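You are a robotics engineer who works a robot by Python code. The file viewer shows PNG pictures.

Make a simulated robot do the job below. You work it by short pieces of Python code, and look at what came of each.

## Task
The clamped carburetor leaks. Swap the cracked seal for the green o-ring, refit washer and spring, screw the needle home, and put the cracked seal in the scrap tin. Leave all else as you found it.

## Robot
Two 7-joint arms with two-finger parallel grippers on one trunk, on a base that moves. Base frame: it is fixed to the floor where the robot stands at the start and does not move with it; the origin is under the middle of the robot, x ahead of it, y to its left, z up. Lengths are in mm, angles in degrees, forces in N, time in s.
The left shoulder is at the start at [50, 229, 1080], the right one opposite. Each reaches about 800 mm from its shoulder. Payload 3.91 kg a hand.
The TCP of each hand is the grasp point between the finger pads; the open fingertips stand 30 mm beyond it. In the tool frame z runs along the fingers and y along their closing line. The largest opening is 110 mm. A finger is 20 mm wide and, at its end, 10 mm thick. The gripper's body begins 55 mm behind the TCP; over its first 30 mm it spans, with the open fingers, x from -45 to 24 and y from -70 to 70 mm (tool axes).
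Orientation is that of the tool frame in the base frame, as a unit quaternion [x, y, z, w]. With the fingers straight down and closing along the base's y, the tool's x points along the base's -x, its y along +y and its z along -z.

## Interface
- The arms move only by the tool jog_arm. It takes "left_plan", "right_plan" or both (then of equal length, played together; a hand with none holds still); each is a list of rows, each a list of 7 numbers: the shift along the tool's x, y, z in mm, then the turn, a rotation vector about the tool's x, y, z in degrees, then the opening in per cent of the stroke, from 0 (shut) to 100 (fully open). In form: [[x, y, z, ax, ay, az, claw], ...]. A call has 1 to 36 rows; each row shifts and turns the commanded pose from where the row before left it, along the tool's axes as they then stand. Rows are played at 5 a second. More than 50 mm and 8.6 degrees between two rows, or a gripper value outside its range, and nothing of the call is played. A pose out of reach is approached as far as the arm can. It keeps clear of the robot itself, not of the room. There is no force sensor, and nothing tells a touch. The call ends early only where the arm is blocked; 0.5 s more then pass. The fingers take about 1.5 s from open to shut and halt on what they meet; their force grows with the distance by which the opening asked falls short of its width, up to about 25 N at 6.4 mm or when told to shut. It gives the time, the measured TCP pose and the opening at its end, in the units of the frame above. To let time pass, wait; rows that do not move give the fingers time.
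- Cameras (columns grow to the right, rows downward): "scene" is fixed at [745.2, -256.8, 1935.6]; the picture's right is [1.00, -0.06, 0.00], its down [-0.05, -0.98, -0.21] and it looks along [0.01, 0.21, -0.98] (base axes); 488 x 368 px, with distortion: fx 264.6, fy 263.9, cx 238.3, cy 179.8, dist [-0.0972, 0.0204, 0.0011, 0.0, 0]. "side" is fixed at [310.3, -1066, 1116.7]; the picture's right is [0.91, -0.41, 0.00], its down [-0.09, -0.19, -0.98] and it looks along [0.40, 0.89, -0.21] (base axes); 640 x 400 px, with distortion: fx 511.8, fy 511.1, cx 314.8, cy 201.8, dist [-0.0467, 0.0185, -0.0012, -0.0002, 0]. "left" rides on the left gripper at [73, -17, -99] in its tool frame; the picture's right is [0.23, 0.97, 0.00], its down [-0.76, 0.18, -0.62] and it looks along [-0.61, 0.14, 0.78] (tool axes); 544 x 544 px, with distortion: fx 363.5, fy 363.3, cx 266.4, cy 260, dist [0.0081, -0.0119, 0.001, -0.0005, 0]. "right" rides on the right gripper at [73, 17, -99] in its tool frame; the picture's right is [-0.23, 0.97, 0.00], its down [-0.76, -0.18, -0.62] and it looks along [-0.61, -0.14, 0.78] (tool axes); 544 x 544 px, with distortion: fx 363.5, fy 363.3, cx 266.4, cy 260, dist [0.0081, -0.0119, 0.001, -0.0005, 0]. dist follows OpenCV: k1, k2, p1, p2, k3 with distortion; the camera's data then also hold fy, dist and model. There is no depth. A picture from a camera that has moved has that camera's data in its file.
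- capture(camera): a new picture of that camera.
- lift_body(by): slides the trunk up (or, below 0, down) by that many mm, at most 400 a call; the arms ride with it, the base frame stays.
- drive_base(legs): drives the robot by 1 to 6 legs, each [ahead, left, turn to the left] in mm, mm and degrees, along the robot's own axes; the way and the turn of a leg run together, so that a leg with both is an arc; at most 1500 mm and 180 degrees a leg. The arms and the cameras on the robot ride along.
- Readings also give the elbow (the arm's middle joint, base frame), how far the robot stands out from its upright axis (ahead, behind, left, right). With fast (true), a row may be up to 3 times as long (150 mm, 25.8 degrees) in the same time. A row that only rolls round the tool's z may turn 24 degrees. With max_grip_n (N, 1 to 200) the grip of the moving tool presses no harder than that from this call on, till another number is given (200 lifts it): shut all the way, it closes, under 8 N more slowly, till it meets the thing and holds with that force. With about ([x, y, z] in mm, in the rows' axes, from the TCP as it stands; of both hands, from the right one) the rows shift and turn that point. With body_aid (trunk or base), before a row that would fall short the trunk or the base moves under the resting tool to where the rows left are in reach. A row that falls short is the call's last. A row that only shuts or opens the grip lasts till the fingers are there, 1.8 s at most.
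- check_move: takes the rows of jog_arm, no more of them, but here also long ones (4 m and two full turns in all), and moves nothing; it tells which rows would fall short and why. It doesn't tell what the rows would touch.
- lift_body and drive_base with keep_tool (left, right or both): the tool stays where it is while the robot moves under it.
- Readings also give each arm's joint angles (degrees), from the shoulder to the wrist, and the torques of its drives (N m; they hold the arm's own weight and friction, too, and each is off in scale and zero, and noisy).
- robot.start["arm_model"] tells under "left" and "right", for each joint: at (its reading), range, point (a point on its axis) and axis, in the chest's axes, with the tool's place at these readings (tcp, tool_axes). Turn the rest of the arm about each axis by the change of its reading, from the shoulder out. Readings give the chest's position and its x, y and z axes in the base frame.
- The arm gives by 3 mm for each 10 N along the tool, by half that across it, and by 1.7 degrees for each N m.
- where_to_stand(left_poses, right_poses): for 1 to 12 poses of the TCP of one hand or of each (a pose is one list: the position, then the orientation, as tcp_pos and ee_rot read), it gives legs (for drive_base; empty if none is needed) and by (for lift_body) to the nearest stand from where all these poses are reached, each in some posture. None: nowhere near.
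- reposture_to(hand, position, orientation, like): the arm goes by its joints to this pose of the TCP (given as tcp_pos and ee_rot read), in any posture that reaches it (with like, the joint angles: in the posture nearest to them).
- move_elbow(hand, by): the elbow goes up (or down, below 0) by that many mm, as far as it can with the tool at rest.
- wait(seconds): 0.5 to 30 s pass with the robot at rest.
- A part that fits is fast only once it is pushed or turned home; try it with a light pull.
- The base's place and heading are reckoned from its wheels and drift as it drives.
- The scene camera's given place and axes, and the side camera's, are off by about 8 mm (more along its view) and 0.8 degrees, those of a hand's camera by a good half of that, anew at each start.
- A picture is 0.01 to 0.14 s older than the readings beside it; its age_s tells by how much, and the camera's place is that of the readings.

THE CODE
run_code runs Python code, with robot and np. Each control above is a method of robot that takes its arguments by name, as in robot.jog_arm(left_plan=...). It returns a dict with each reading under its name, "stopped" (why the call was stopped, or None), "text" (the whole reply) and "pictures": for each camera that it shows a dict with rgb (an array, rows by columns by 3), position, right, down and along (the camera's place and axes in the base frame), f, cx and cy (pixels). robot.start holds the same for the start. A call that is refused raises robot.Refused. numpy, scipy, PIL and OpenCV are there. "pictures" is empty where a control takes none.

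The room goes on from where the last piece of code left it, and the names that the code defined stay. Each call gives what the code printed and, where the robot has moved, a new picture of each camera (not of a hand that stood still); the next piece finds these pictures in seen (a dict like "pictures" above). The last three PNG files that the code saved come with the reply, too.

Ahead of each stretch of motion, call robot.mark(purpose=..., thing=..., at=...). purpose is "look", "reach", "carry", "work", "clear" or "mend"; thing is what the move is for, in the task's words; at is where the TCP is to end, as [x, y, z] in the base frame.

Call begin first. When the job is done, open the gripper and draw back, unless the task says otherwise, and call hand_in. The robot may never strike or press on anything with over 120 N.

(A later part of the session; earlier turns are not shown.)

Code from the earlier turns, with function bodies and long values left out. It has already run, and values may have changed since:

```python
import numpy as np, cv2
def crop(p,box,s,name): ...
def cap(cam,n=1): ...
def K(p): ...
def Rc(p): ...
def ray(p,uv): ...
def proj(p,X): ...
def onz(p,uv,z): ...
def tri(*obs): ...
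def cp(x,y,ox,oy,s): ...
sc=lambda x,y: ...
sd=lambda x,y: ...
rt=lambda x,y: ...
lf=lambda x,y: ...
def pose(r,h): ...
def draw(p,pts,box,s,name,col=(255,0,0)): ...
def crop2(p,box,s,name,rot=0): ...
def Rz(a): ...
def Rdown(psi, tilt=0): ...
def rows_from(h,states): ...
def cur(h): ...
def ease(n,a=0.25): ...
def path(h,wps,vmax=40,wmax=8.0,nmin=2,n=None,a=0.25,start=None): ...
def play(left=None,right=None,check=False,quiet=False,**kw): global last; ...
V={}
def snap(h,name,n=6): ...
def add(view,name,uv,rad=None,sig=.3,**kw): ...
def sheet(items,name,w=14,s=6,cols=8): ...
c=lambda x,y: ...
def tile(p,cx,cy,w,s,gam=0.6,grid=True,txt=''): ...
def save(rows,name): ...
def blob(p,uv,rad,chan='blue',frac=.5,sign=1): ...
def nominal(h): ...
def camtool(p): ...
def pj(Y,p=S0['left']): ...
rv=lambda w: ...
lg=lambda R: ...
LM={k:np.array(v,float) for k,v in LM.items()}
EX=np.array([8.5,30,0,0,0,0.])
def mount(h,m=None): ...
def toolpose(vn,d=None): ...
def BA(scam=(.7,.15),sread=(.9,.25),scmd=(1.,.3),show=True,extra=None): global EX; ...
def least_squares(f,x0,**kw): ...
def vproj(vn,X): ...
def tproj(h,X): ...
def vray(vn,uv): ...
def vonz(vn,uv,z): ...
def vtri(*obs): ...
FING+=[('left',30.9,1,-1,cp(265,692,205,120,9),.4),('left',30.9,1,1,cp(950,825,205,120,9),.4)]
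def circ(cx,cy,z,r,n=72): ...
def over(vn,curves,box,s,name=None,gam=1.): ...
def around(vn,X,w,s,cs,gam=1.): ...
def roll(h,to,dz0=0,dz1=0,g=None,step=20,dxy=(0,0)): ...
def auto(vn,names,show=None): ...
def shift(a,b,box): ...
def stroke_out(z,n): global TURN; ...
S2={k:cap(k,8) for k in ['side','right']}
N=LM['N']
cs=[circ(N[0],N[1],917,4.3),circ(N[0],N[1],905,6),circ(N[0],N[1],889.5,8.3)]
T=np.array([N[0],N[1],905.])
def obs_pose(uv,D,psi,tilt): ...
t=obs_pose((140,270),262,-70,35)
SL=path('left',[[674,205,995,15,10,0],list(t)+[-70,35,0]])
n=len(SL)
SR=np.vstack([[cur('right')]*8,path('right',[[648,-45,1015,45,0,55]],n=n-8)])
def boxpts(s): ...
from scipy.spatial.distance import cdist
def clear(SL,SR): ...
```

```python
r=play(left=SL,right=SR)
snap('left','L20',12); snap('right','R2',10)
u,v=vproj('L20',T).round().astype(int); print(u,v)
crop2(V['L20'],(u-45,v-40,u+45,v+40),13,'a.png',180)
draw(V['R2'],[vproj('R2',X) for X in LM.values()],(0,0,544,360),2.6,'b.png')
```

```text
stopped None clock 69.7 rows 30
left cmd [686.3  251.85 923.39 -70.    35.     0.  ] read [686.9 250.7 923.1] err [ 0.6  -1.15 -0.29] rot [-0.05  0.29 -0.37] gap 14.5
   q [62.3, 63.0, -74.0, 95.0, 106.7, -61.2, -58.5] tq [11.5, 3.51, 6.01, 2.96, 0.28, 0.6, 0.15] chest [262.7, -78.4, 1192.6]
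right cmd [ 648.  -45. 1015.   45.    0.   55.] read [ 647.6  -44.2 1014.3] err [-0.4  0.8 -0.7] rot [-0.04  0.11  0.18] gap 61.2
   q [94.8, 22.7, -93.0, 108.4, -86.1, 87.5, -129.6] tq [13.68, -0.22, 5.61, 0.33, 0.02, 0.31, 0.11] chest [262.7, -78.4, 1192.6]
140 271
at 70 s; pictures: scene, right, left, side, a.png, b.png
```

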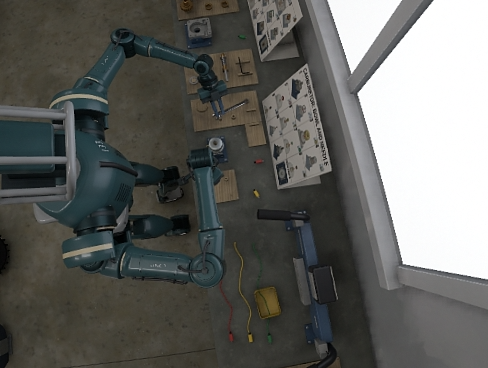

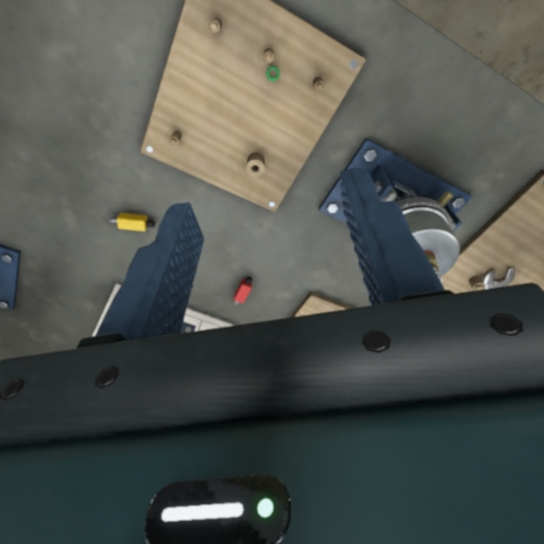

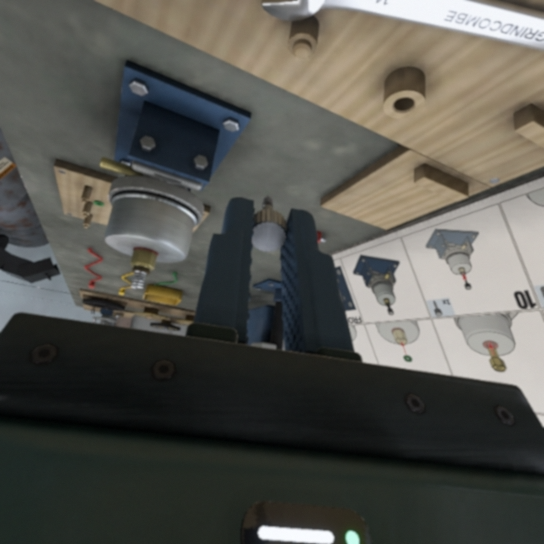

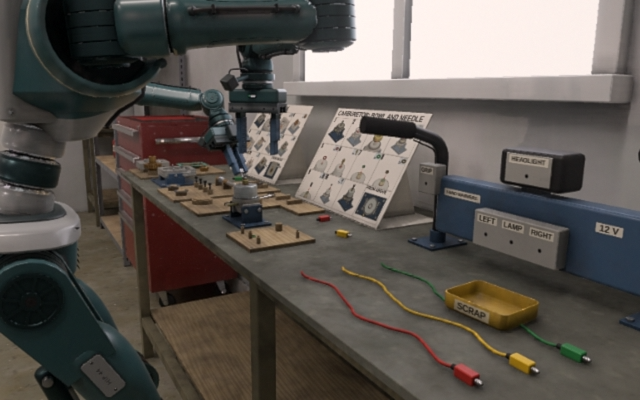

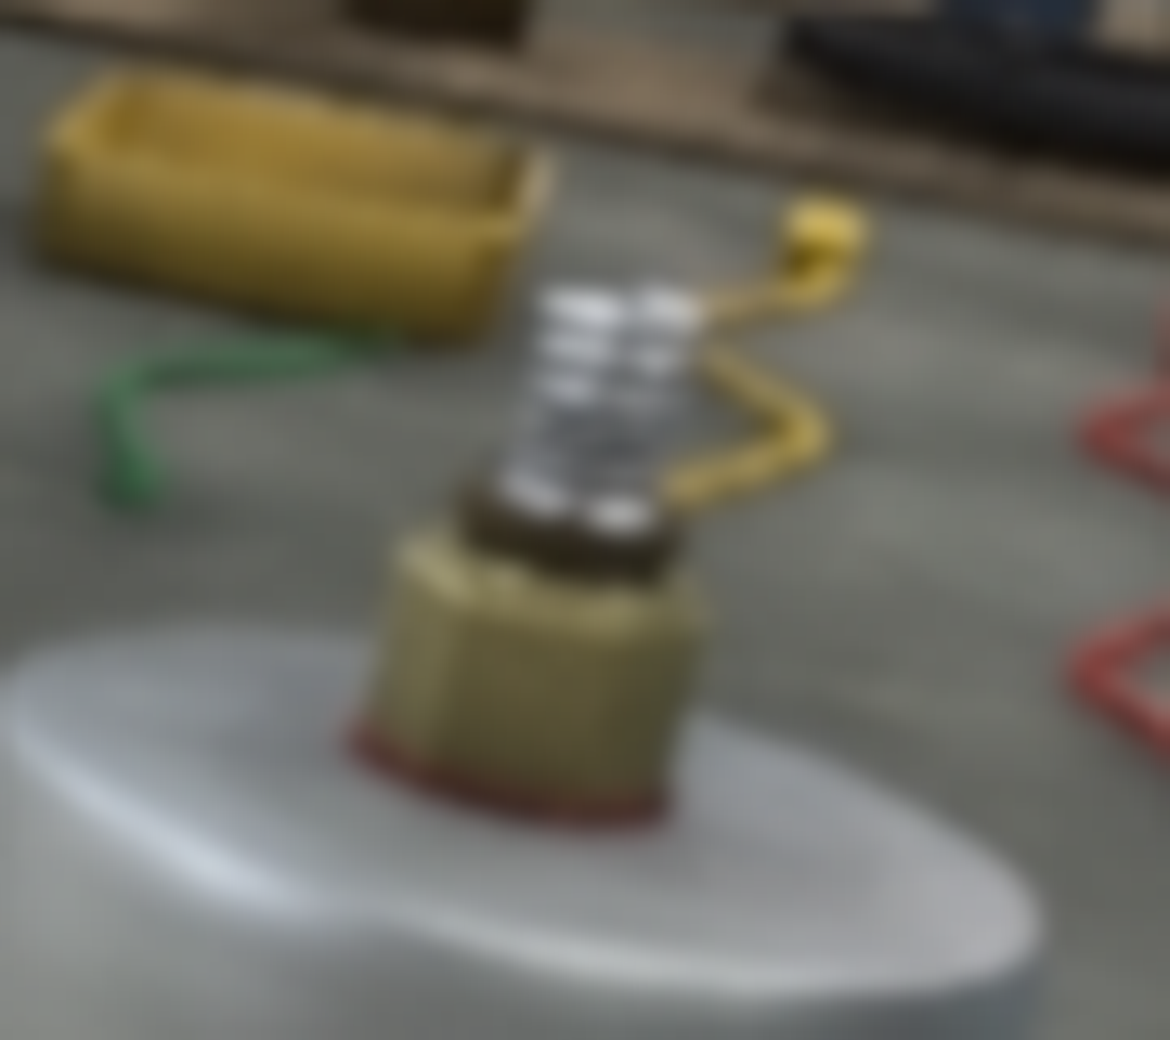

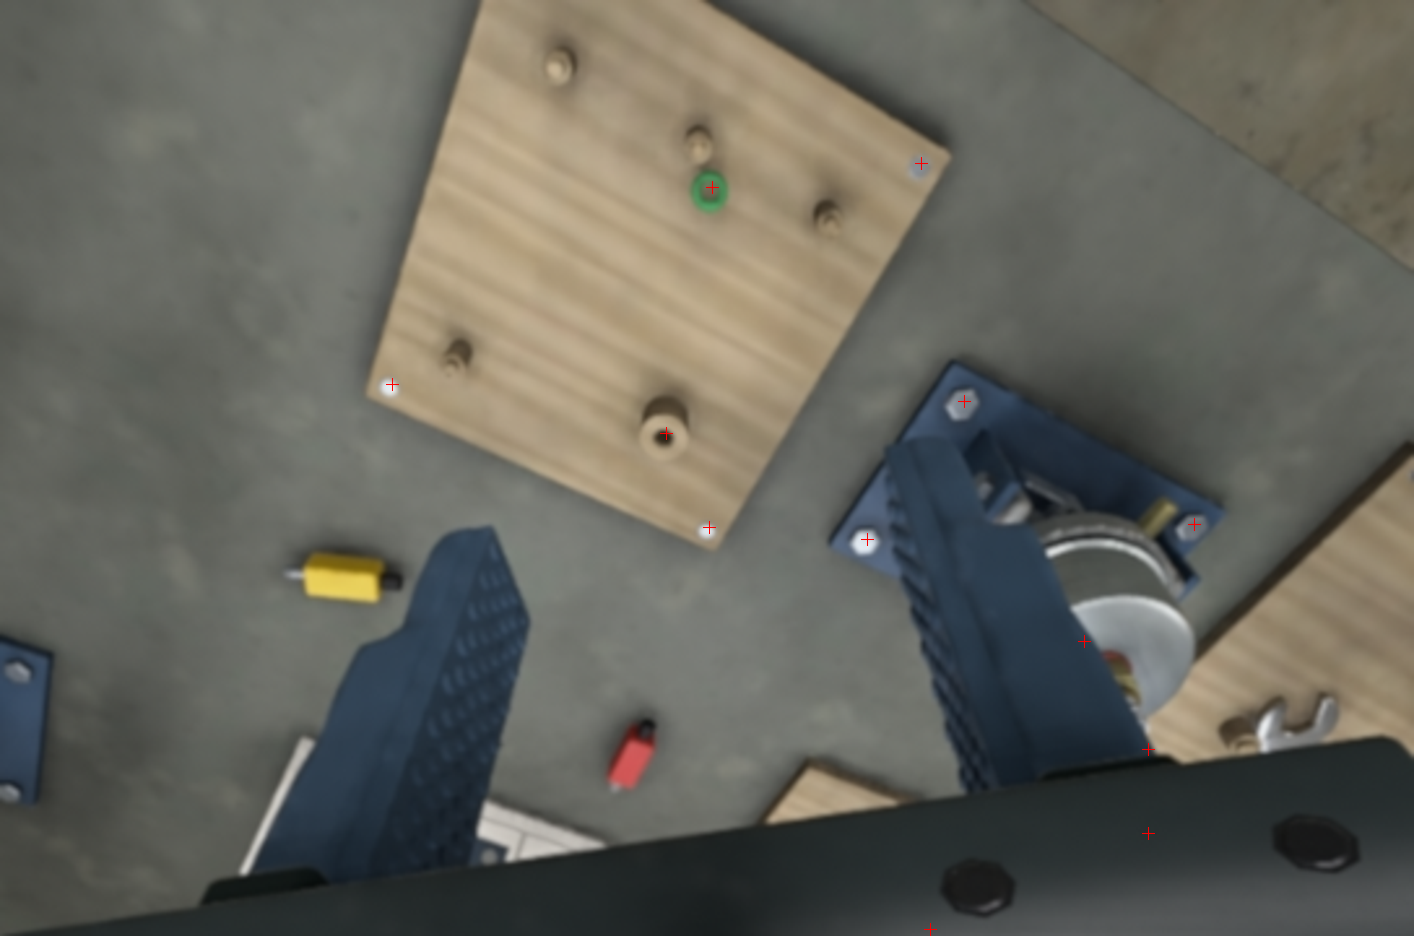

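```python
it=auto('R2',['B1','B3','B4','S1','S3','S4','K'])+auto('L20',['B1','B2','K2'])
add('R2','G',c(709.5,191),sig=.35)
sheet(it,'c.png',w=18,s=5,cols=5)
FING+=[('right',61.,1,-1,c(492.5,526),.6),('right',61.,-1,-1,c(530,622),.9),('right',61.,1,1,c(886,448),.6)]
BA()
def sideview(vn,ctr,half=(14,14),s=24,pose_vn=None,gam=.75,grid=True,img=None):
    pv=pose_vn or vn; t,R=toolpose(pv); tc,M=mount(V[pv]['hand']); cpos=t+R@tc
    w=cpos-np.array(ctr); w[2]=0; w/=np.linalg.norm(w); e=np.cross([0,0,1],w)
    a=np.arange(-half[0],half[0],1/s); b=np.arange(half[1],-half[1],-1/s); A,B=np.meshgrid(a,b)
    X=np.array(ctr)+A[...,None]*e+B[...,None]*np.array([0,0,1.]); uv=vproj(pv,X).astype(np.float32)
    im=cv2.remap((V[vn]['f32'] if img is None else img).astype(np.float32),uv[...,0],uv[...,1],cv2.INTER_CUBIC); im=(255*(np.clip(im,0,255)/255)**gam).astype(np.uint8)
    if grid:
        for z in range(int(np.ceil(ctr[2]-half[1])),int(ctr[2]+half[1])+1):
            y=int((ctr[2]+half[1]-z)*s); cv2.line(im,(0,y),(14 if z%5==0 else 7,y),(255,255,0),1)
            if z%5==0:
                cv2.putText(im,str(z),(16,y+4),0,.45,(255,255,0),1)
                for k in range(-int(half[0])+2,int(half[0]),2): cv2.circle(im,(int((k+half[0])*s),y),1,(255,0,0) if k==0 else (255,255,0),-1)
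        cv2.putText(im,vn,(50,im.shape[0]-6),0,.6,(255,0,0),2)
    return im
N=LM['N']; AX=N[:2].copy()
save([[sideview('L20',[AX[0],AX[1],905],(16,18),30)]],'a.png')
def topview(vn,ctr,half=12,s=20,gam=.9,img=None):
    a=np.arange(-half,half,1/s); A,B=np.meshgrid(a,-a); X=np.array(ctr,float)+A[...,None]*[1,0,0]+B[...,None]*[0,1,0]; uv=vproj(vn,X).astype(np.float32)
    im=cv2.remap((V[vn]['f32'] if img is None else img).astype(np.float32),uv[...,0],uv[...,1],cv2.INTER_CUBIC); im=(255*(np.clip(im,0,255)/255)**gam).astype(np.uint8)
    for i in range(-int(half)+2,int(half),2):
        for j in range(-int(half)+2,int(half),2): cv2.circle(im,(int((i+half)*s),int((j+half)*s)),1,(255,0,0) if i==0 and j==0 else (255,255,0),-1)
    cv2.putText(im,vn+' '+str(np.round(ctr,1)),(4,im.shape[0]-6),0,.5,(255,0,0),1); return im
save([[tile(V['R2'],268,62,22,14),tile(V['R2'],318,83,22,14)],[tile(V['R2'],215,25,22,14),tile(V['R2'],175,137,22,14)]],'b.png')
```

```text
L0 -cam [ 0.15  0.28  0.24 -0.03 -0.01 -0.02] -read [-0.27 -0.51 -0.15] [0.02 0.   0.05] -cmd
L1 -cam [-0.47  0.05  0.37 -0.02 -0.05  0.07] -read [ 0.8  -0.11 -0.4 ] [ 0.01  0.01 -0.1 ] -cmd [ 0.16 -0.06 -0.05] [ 0.01  0.01 -0.13]
L18 -cam [ 0.25  0.33  0.16  0.14 -0.04  0.1 ] -read [ 0.26  0.18 -1.49] [-0.06 -0.05 -0.06] -cmd [-0.44  0.38  0.51] [-0.08  0.11 -0.27]
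L19 -cam [ 0.14  0.18  1.06  0.05 -0.08  0.1 ] -read [ 0.18 -0.16 -1.  ] [-0.09 -0.03 -0.08] -cmd [ 0.18 -0.16 -0.2 ] [-0.11  0.13 -0.29]
L2 -cam [-0.34 -0.82  0.5   0.04  0.02  0.05] -read [-0.41 -0.49 -0.45] [-0.12  0.11 -0.18] -cmd [ 1.09 -0.29 -0.15] [ 0.15 -0.1  -0.06]
     px [('S3', array([ 0.1, -1.8]))]
L20 -cam [-0.34 -0.24  0.74 -0.01 -0.04  0.02] -read [-0.09  0.96 -0.11] [-0.02 -0.08  0.03] -cmd [ 0.51 -0.19 -0.4 ] [-0.06  0.21 -0.34]
L3 -cam [-0.38  0.73  0.03 -0.   -0.05  0.12] -read [ 0.29  0.01 -0.03] [ 0.05 -0.19 -0.03] -cmd [ 0.39  0.01 -0.53] [ 0.22  0.09 -0.23]
L4 -cam [ 0.15 -0.36  0.17 -0.02  0.06  0.04] -read [ 0.67 -0.22 -0.82] [-0.07  0.02  0.04] -cmd [-0.13  0.38 -0.72] [-0.07  0.02 -0.05]
L5 -cam [0.01 0.4  0.74 0.02 0.01 0.04] -read [-0.23 -0.11 -0.59] [-0.05  0.11 -0.08] -cmd [-0.33 -0.01  0.11] [-0.05  0.11 -0.03]
L6 -cam [-0.    0.4   0.76  0.03 -0.01  0.03] -read [-0.22 -0.11 -0.59] [-0.02  0.07 -0.08] -cmd
L7 -cam [-0.02 -0.27  0.18 -0.07 -0.01  0.  ] -read [ 0.13 -0.84 -0.71] [ 0.02 -0.01 -0.06] -cmd
R0 -cam [-0.11 -0.14 -0.14 -0.09 -0.04  0.02] -read [0.19 0.25 0.31] [-0.02 -0.02 -0.02] -cmd
R1 -cam [ 0.39 -0.61  0.4  -0.    0.03 -0.01] -read [-0.61  0.99 -0.38] [0.02 0.01 0.  ] -cmd [-0.08  0.14  0.02] [ 0.02  0.01 -0.03]
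R2 -cam [-0.8  -0.1  -0.75  0.02  0.03  0.07] -read [ 0.42 -0.17  0.43] [-0.03  0.06 -0.13] -cmd [ 0.02  0.63 -0.27] [-0.07  0.17  0.05]
B1 [631.24 160.37 807.07] [0.26 0.27 0.62]
B2 [691.19 166.27 807.  ] [0.23 0.25 0.61]
B3 [701.21  62.52 807.07] [0.24 0.25 0.62]
B4 [641.25  56.64 807.04] [0.26 0.25 0.62]
G [631.87 -51.91 807.7 ] [0.37 0.39 0.77]
K [699.71 -26.1  823.23] [0.34 0.34 0.68]
K2 [747.16 259.81 821.41] [0.36 0.38 0.62]
N [665.97 111.69 927.17] [0.24 0.23 0.59]
S1 [593.72  -3.08 806.72] [0.34 0.33 0.64]
S2 [ 605.75 -124.21  806.77] [0.75 0.61 0.67]
S3 [ 741.04 -110.82  806.81] [0.47 0.48 0.67]
S4 [729.33   9.98 806.76] [0.35 0.34 0.66]
W1 [573.   209.65 806.77] [0.42 0.39 0.66]
W2 [868.2  238.36 806.78] [0.59 0.49 0.67]
cost 53.56278925399074 mountL [10.21 -2.89 -4.28 -0.04  0.1   0.01] [0.39 0.25 0.57 0.06 0.08 0.08] 
mountR [ 2.09  1.   -5.15  0.56  0.55 -0.45] [0.38 0.35 0.62 0.11 0.11 0.09] 
EX [ 9.66 30.1   0.79 -1.05 -1.88  0.02] [0.11 0.48 0.12 0.83 1.56 0.13]
at 70 s; pictures: c.png, a.png, b.png
```

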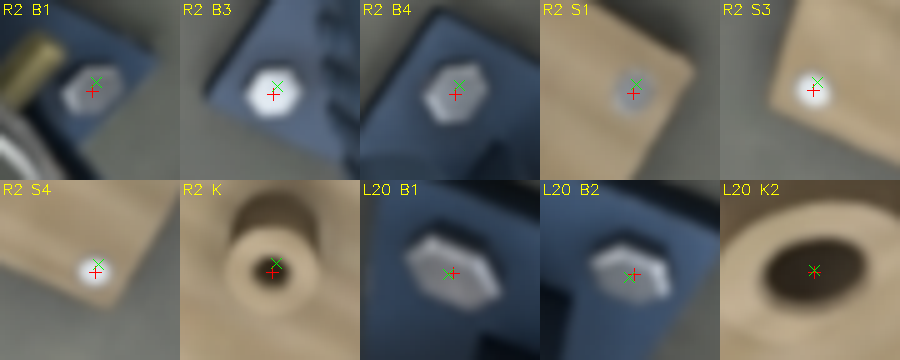

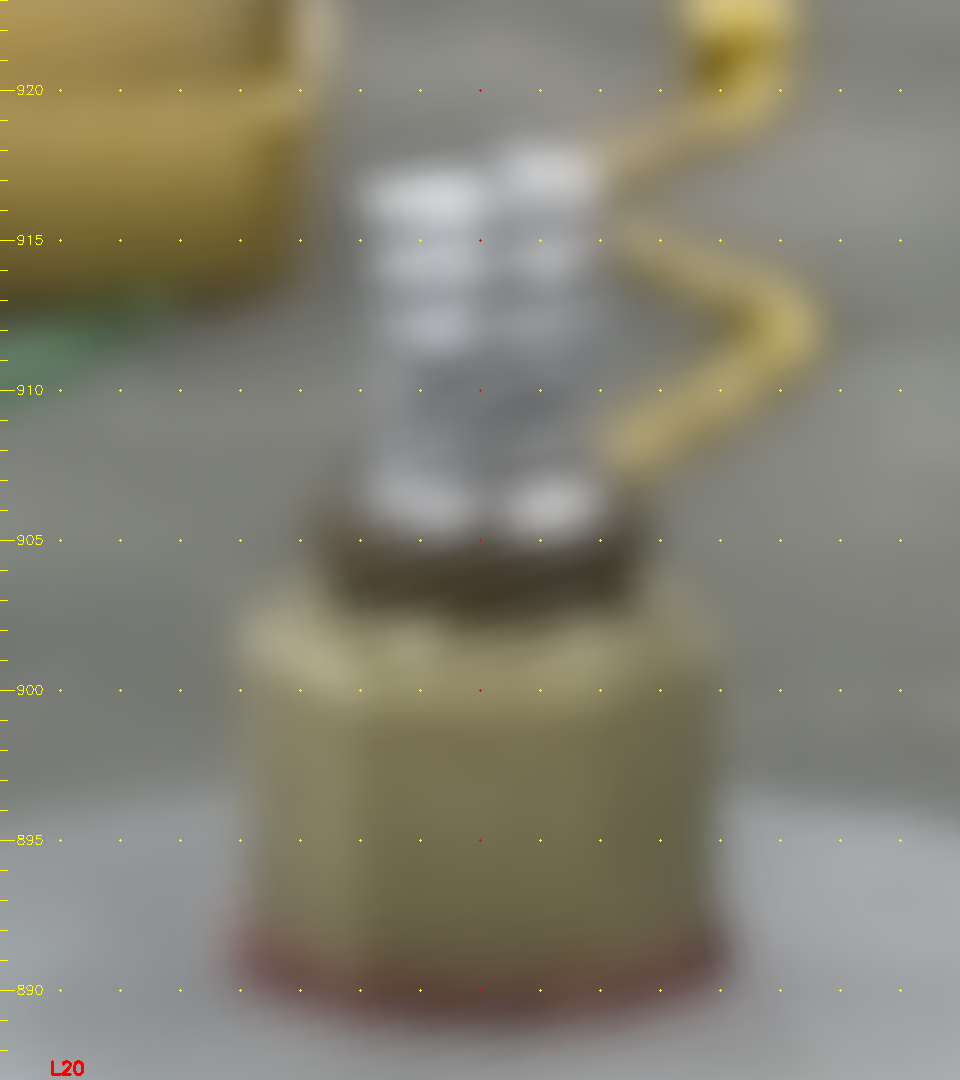

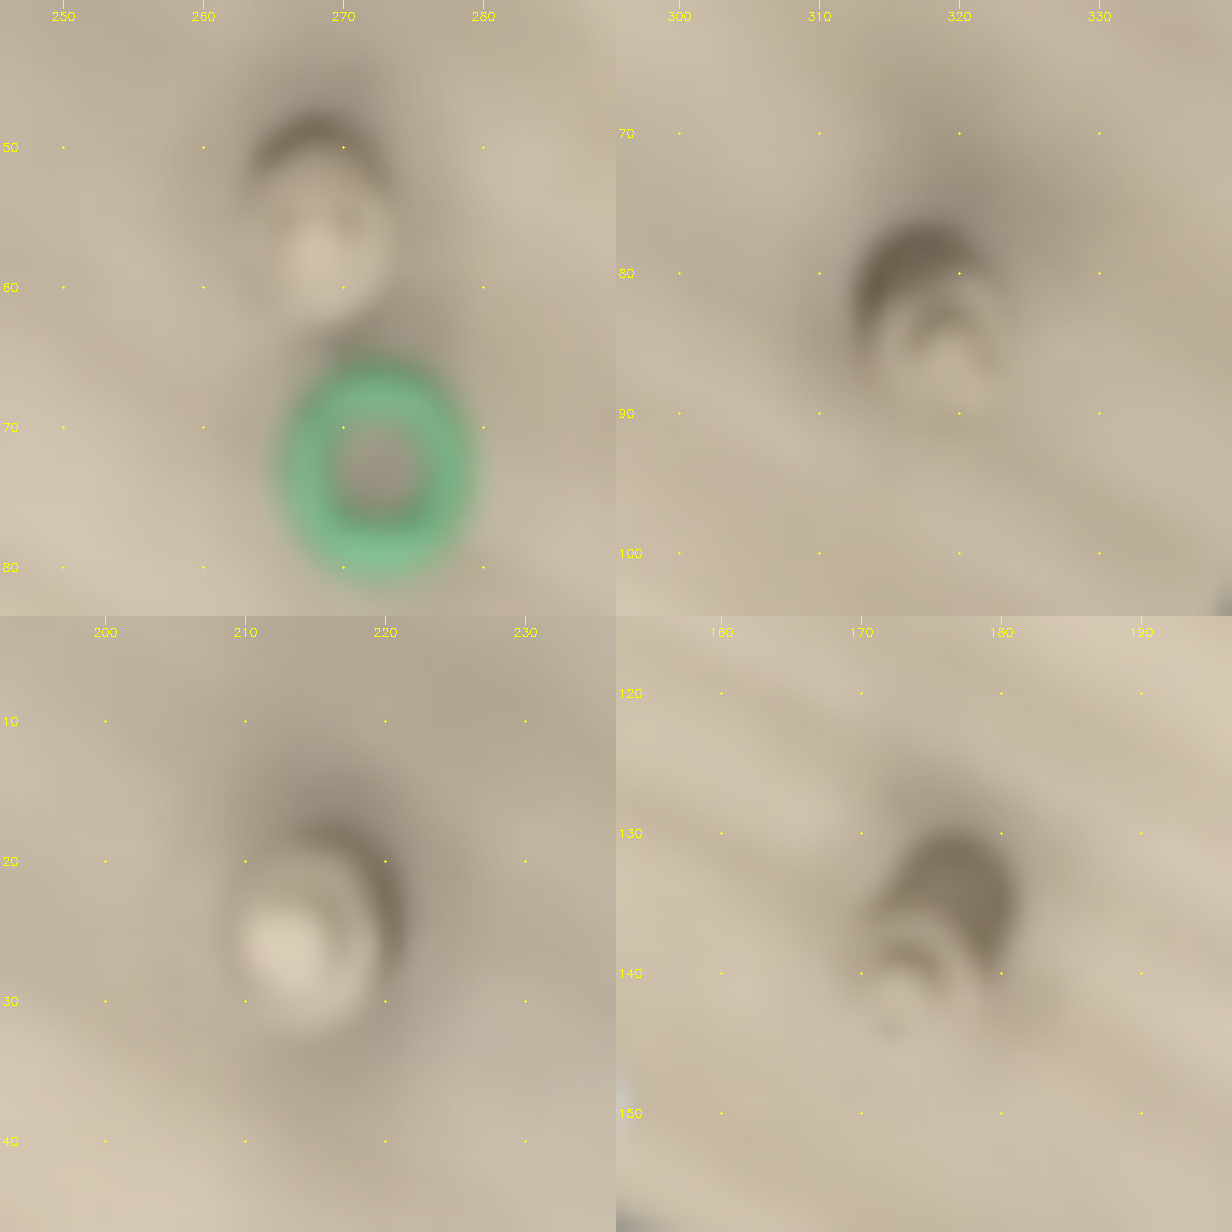

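```python
robot.mark(purpose="reach",thing="spring",at=[666,111.5,939.5])
SR=path('right',[[663,95,990,66,0,28],[666,111.3,954,70,0,20]],vmax=30)
play(right=SR,check=True); print(clear([cur('left')]*len(SR),SR))
r=play(right=SR)
snap('right','R3',8); snap('left','O1',10)
print('obs shift',shift('L20','O1',(100,50,260,190)))
save([[sideview('O1',[AX[0],AX[1],914],(24,20),14,pose_vn='L20'),tile(V['R3'],268,195,56,5,gam=.8)]],'a.png')
draw(V['R3'],[vproj('R3',X) for X in LM.values()],(0,0,544,360),2.6,'b.png')
```

```text
9 rows every row is in reach
[177. 156. 129. 106.  87.  69.  53.  37.  33.]
stopped None clock 72.4 rows 9
right cmd [666.  111.3 954.   70.    0.   20. ] read [664.6 111.1 953.7] err [-1.4 -0.2 -0.3] rot [-0.16  0.03  0.05] gap 21.6
   q [86.6, -7.3, -96.9, 71.7, -91.2, 82.8, -160.9] tq [15.56, -1.8, 5.57, 0.55, -0.01, 0.29, 0.01] chest [262.0, -77.7, 1202.5]
obs shift (array([-0.16,  0.13], dtype=float32), 0.996)
at 72 s; pictures: scene, right, side, a.png, b.png
```

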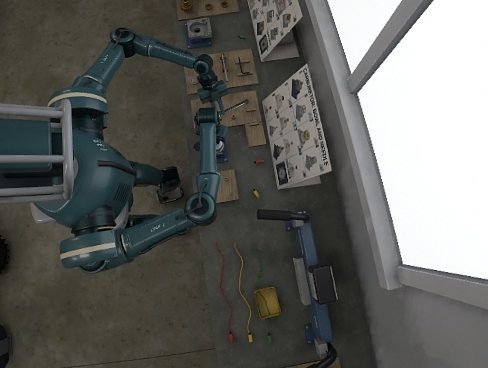

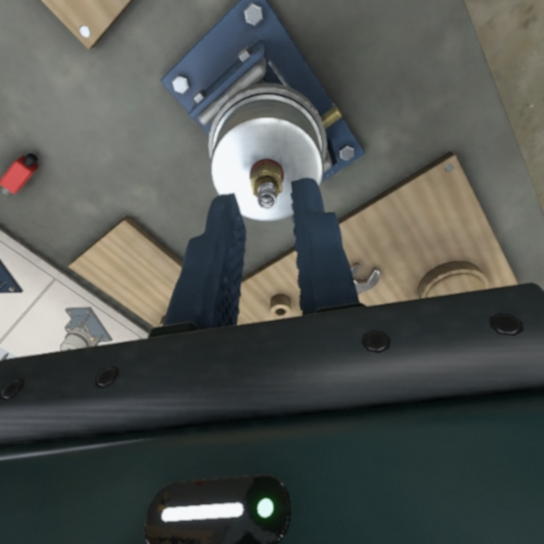

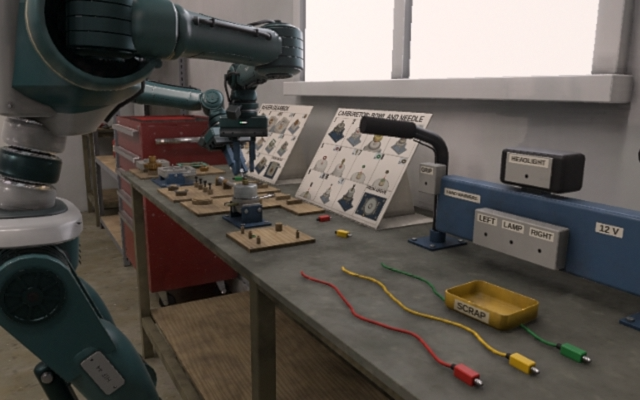

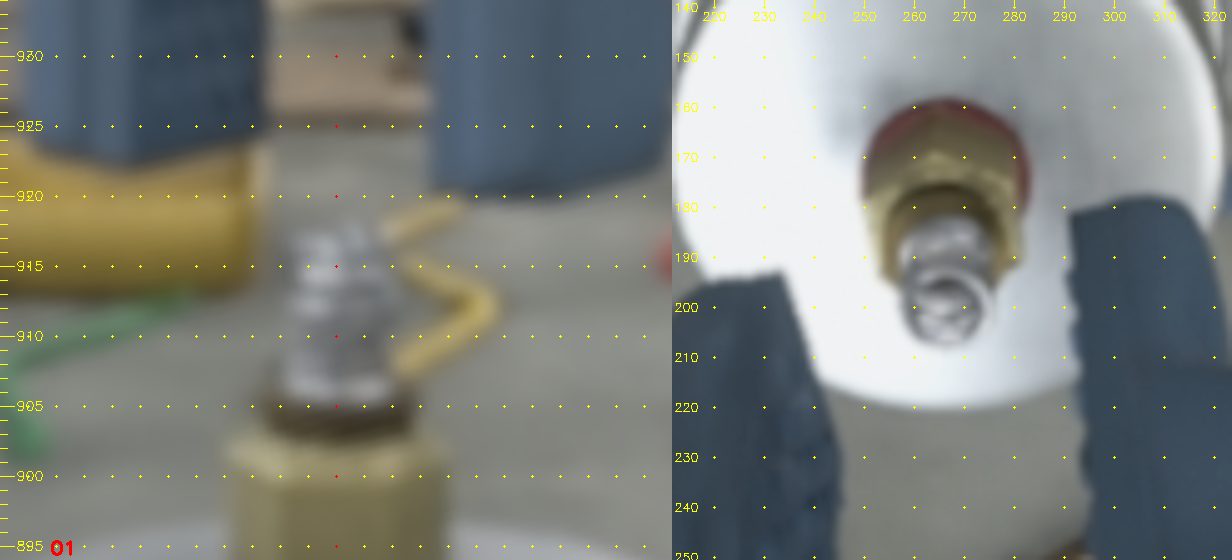

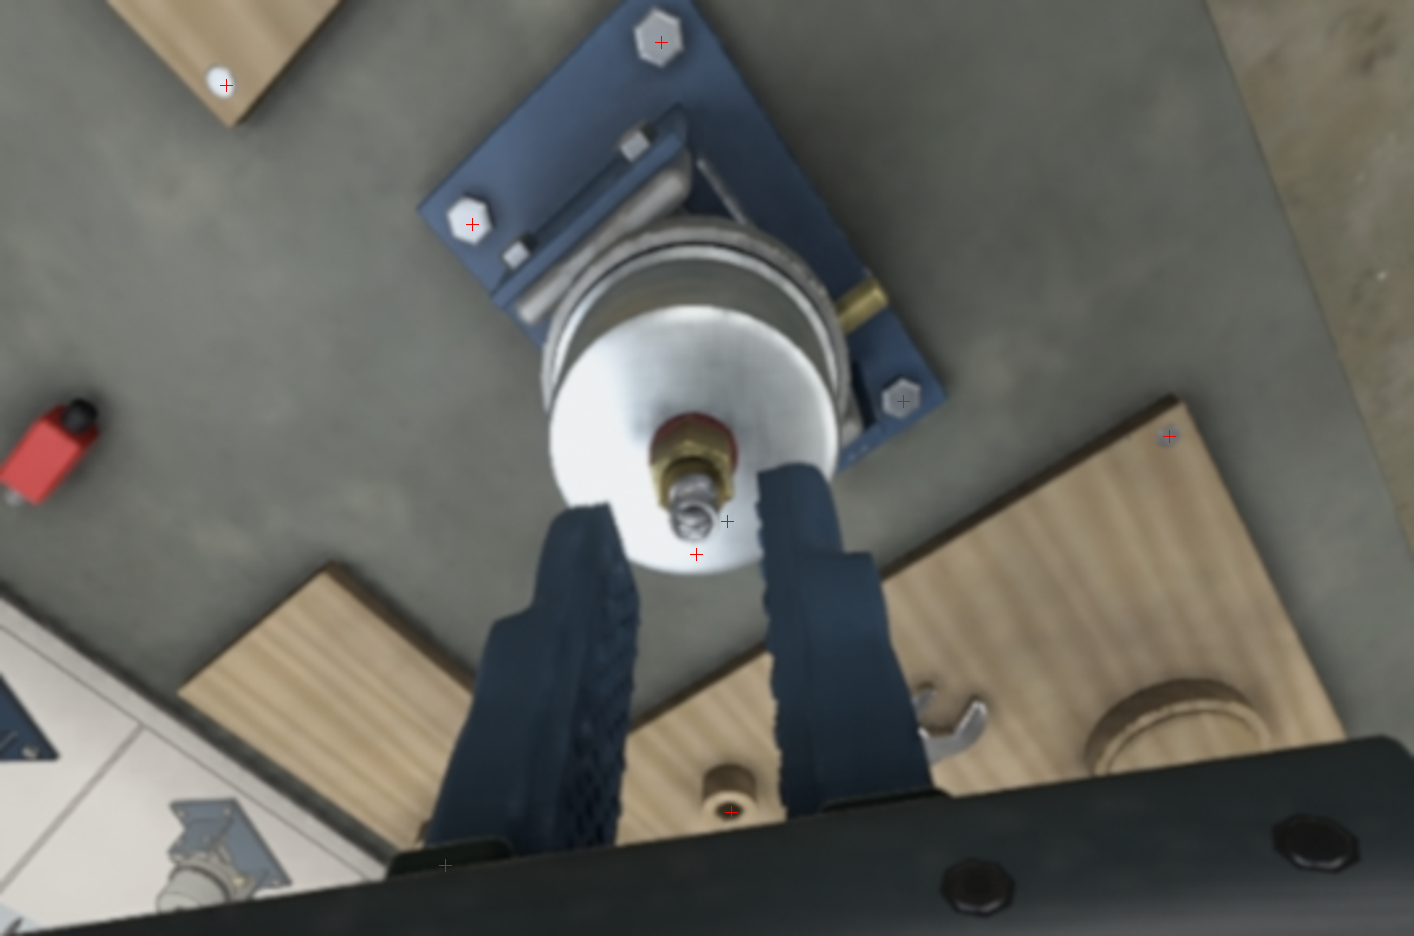

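```python
it=auto('R3',['B1','B3','B4','S4','W1','K2'])
FING+=[('right',21.8,1,-1,(233.7,192.6),.4),('right',21.8,1,1,(290.8,181.3),.4)]
BA(show=False)
print(toolpose('R3')[0],V['R3']['cmd'],lg(toolpose('R3')[1]@Rdown(70).T))
def fingers(t,R,gap):
    C=[]
    for sy in (-1,1):
        y0=sy*(gap/2+EX[2]); w=EX[0]; z=EX[1]
        C.append(np.array([[x,y0,z] for x in np.linspace(-w,w,15)]+[[sx*w,y0,z-k] for sx in(-1,1) for k in np.linspace(0,10,8)])@R.T+t)
    return C
def obsreg(vn):
    """observer picture, with the little drift of the left hand taken out"""
    d=shift('L20',vn,(105,170,200,262))[0]
    return cv2.warpAffine(V[vn]['f32'].astype(np.float32),np.array([[1,0,d[0]],[0,1,d[1]]],np.float32),(544,544),flags=cv2.INTER_CUBIC|cv2.WARP_INVERSE_MAP)
def obsview(vn,curves=(),zc=910,half=(20,14),s=20,gam=.75):
    ctr=np.array([AX[0],AX[1],zc]); im=sideview(vn,ctr,half,s,pose_vn='L20',img=obsreg(vn),gam=gam)
    t,R=toolpose('L20'); cpos=t+R@mount('left')[0]; w=cpos-ctr; w[2]=0; w/=np.linalg.norm(w); e=np.cross([0,0,1],w)
    for i,C in enumerate(curves):
        for X in C:
            d=X-cpos; Y=cpos+d*((ctr-cpos)@w)/(d@w)-ctr
            cv2.circle(im,(int((Y@e+half[0])*s),int((half[1]-Y[2])*s)),2,[(255,0,0),(0,255,0),(0,200,255),(255,0,255)][i%4],-1)
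    return im
N=LM['N']; AX=N[:2].copy(); print(N)
save([[obsview('O1',fingers(*toolpose('R3'),21.8),zc=916,half=(24,18),s=26)]],'a.png')
cs=[circ(AX[0],AX[1],917.3,4.1),circ(AX[0],AX[1],906,6),circ(AX[0],AX[1],890.5,8.4)]+fingers(*toolpose('R3'),21.8)
save([[around('R3',[AX[0],AX[1],910],42,12,cs)]],'b.png')
```

```text
cost 58.18950614274373 mountL [10.42 -2.93 -4.43 -0.04  0.07  0.01] [0.36 0.24 0.55 0.06 0.08 0.08] 
mountR [ 2.21  1.13 -4.96  0.59  0.5  -0.45] [0.35 0.31 0.6  0.1  0.1  0.08] 
EX [ 9.67 30.17  0.86 -1.11 -1.71  0.01] [0.1  0.48 0.1  0.82 1.51 0.12]
[665.36 111.81 953.4 ] [666.  111.3 954.   70.    0.   20. ] [-0.07  0.04  0.05]
[665.98 111.6  927.21]
at 72 s; pictures: a.png, b.png
```

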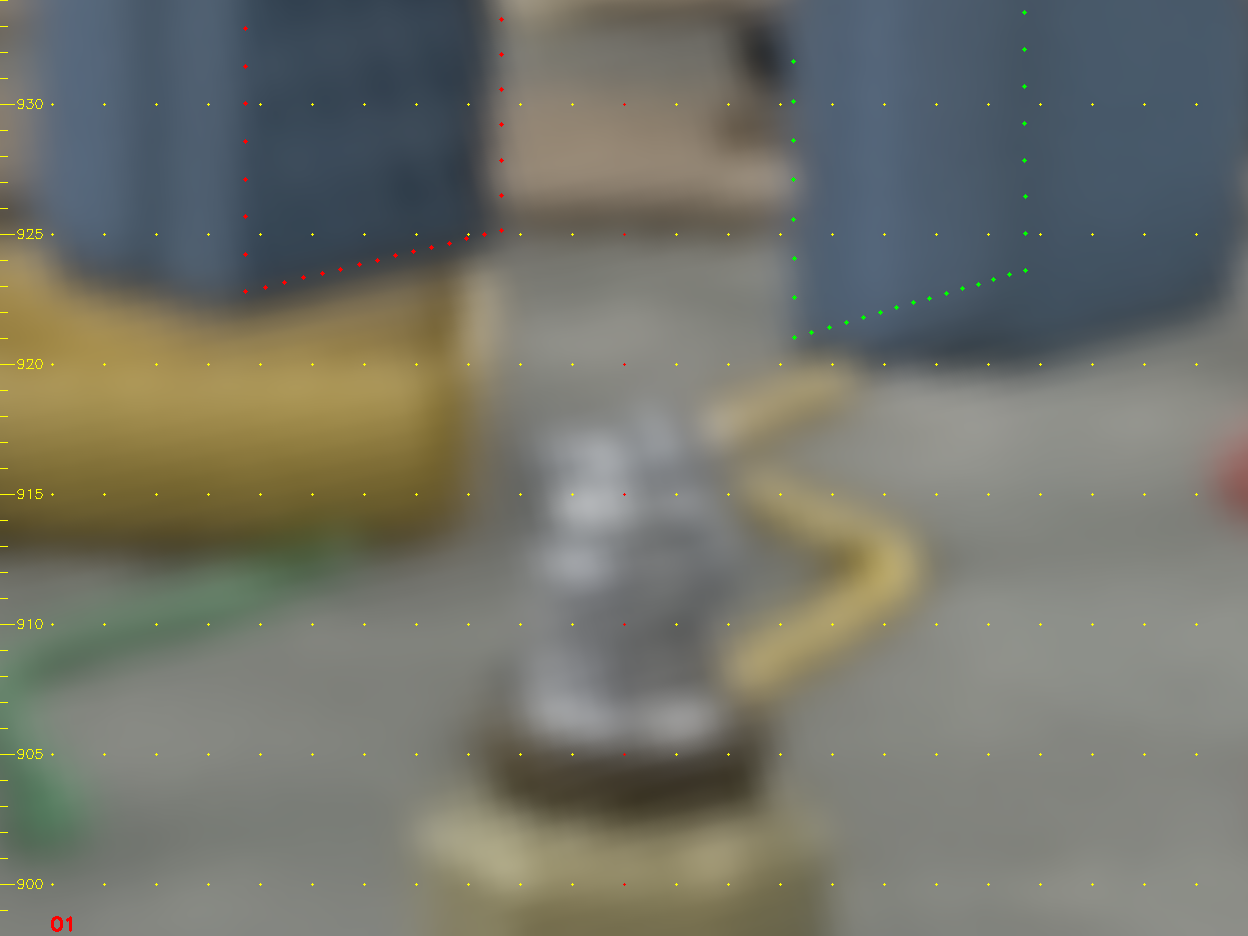

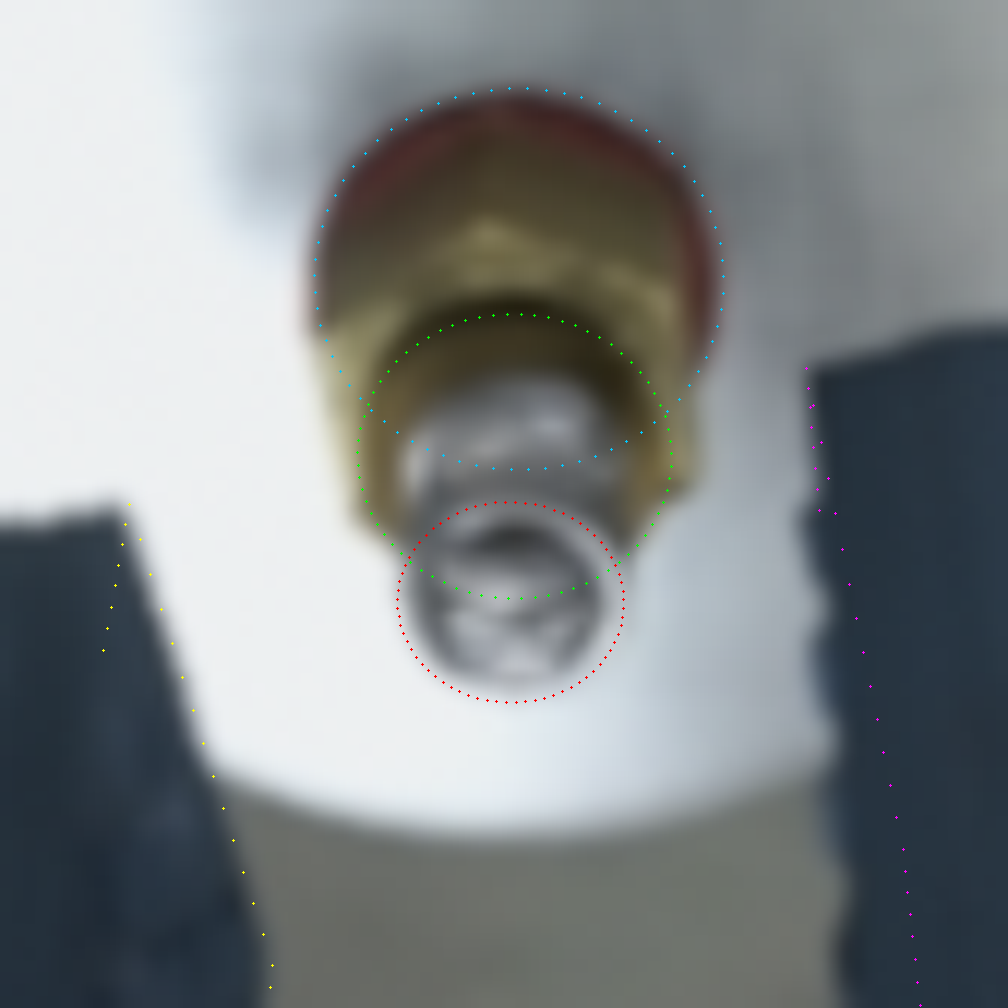

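```python
r=play(right=path('right',[[666.6,111.2,940.8,70,0,15]],vmax=5))
snap('right','R4',6); snap('left','O2',8)
s=cur('right'); s[5]=0
r=play(right=[s],max_grip_n=5)
snap('right','R5',6); snap('left','O3',8)
save([[obsview('O2',s=16,half=(20,15)),tile(V['R4'],268,205,40,6,gam=.8)],[obsview('O3',s=16,half=(20,15)),tile(V['R5'],268,205,40,6,gam=.8)]],'a.png')
```

```text
stopped None clock 73.8 rows 4
right cmd [666.6 111.2 940.8  70.    0.   15. ] read [666.7 111.  941.2] err [ 0.1 -0.2  0.4] rot [-0.16  0.03 -0.11] gap 16.9
   q [85.4, -7.6, -97.8, 70.8, -91.9, 81.8, -161.3] tq [15.29, -1.32, 5.21, 0.75, 0.02, 0.3, 0.02] chest [261.9, -77.7, 1202.5]
stopped None clock 74.8 rows 1
right cmd [666.6 111.2 940.8  70.    0.    0. ] read [666.8 111.  941.3] err [ 0.2 -0.2  0.5] rot [-0.16  0.03 -0.11] gap 8.3
   q [85.4, -7.6, -97.8, 70.8, -91.9, 81.8, -161.3] tq [14.93, -1.61, 5.52, 0.86, -0.04, 0.24, 0.02] chest [262.0, -77.7, 1202.5]
at 75 s; pictures: scene, right, side, a.png
```

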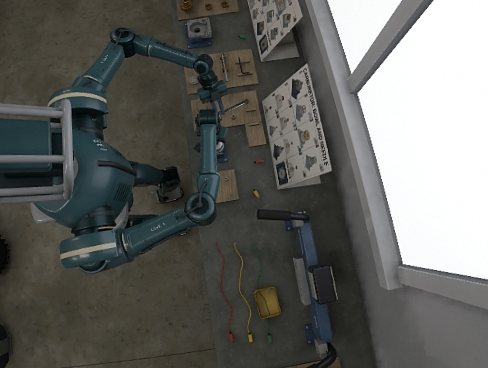

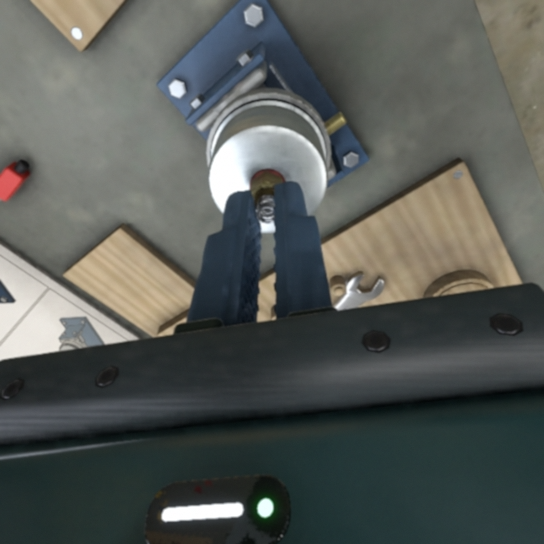

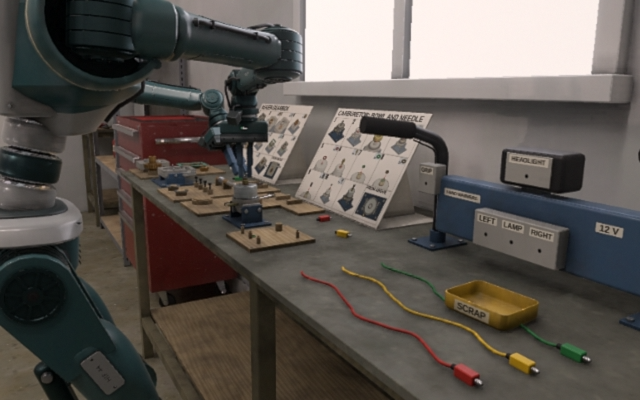

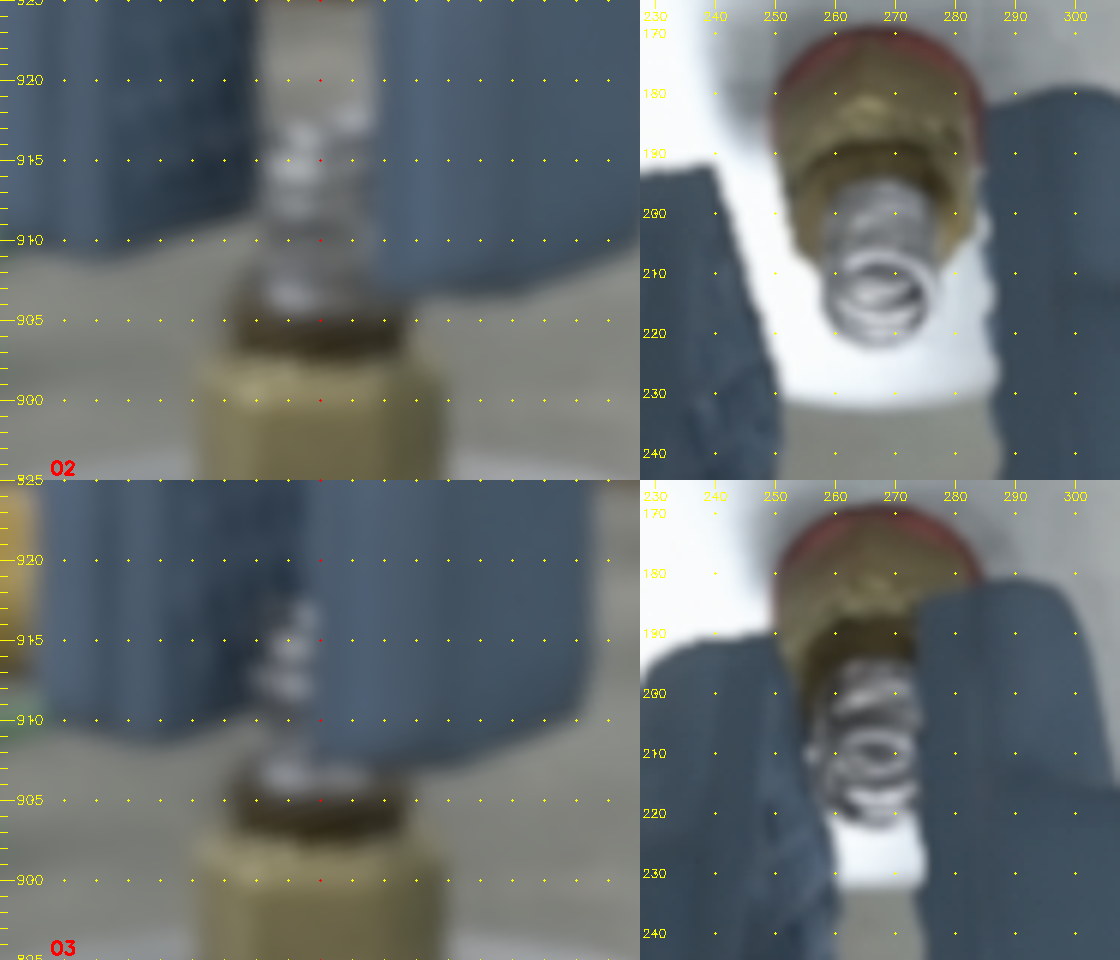

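```python
robot.mark(purpose="carry",thing="spring",at=[618,-22,854])
r=play(right=path('right',[[666.6,111.2,962,70,0,0]],vmax=5))
snap('right','R6',8); snap('left','O4',10)
save([[obsview('O4',s=16,zc=918,half=(20,22)),tile(V['R6'],268,190,44,8,gam=.8)]],'a.png')
print('P1 pin',vtri(('R2',(319.5,86.5)),('L4',(479,98)),('L6',(495.3,107))))
print('P1 sh',vtri(('R2',(319,85)),('L4',(476.8,96.7)),('L6',(493,105.7))))
print('P4 pin',vtri(('R2',(173,142)),('L3',(458.5,243.5))),'sh',vtri(('R2',(174,140.5)),('L3',(457,241.5))))
PEG={'P1':vonz('R2',(319,85),821),'P2':vonz('R2',(268.5,56.5),821),'P3':vonz('R2',(214.5,25.5),821),'P4':vonz('R2',(174,140.5),821)}
print(PEG)
def pegc(P,r=4,rp=2,zs=821,zp=824): return [circ(P[0],P[1],806.3,r,36),circ(P[0],P[1],zs,r,36),circ(P[0],P[1],zp,rp,24)]
save([[around('R2',PEG[k],14,12,pegc(PEG[k])) for k in PEG],[around('L4',PEG['P1'],14,12,pegc(PEG['P1'])),around('L20',PEG['P2'],28,6,sum([pegc(PEG[k]) for k in ['P1','P2','P3']],[])),around('R0',PEG['P3'],14,12,pegc(PEG['P3'])),around('L3',PEG['P4'],14,12,pegc(PEG['P4']))]],'b.png')
```

```text
stopped None clock 76.4 rows 6
right cmd [666.6 111.2 962.   70.    0.    0. ] read [665.7 111.8 961.6] err [-0.9  0.6 -0.4] rot [-0.16  0.03 -0.11] gap 8.3
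   q [87.4, -7.3, -96.3, 71.7, -90.6, 83.6, -161.0] tq [15.6, -0.87, 4.69, 0.85, 0.01, 0.35, 0.04] chest [262.0, -77.7, 1202.5]
P1 pin (array([618.34, -18.84, 822.91]), [0.18, 0.19, 0.33])
P1 sh (array([618.1 , -19.01, 819.5 ]), [0.14, 0.26, 0.34])
P4 pin (array([716.51, -94.67, 823.32]), [0.35, 0.35]) sh (array([716.43, -94.6 , 819.98]), [0.33, 0.33])
{'P1': array([617.82, -19.24, 821.  ]), 'P2': array([622.22, -61.64, 821.  ]), 'P3': array([ 626.22, -103.41,  821.  ]), 'P4': array([716.29, -94.72, 821.  ])}
at 76 s; pictures: scene, right, side, a.png, b.png
```

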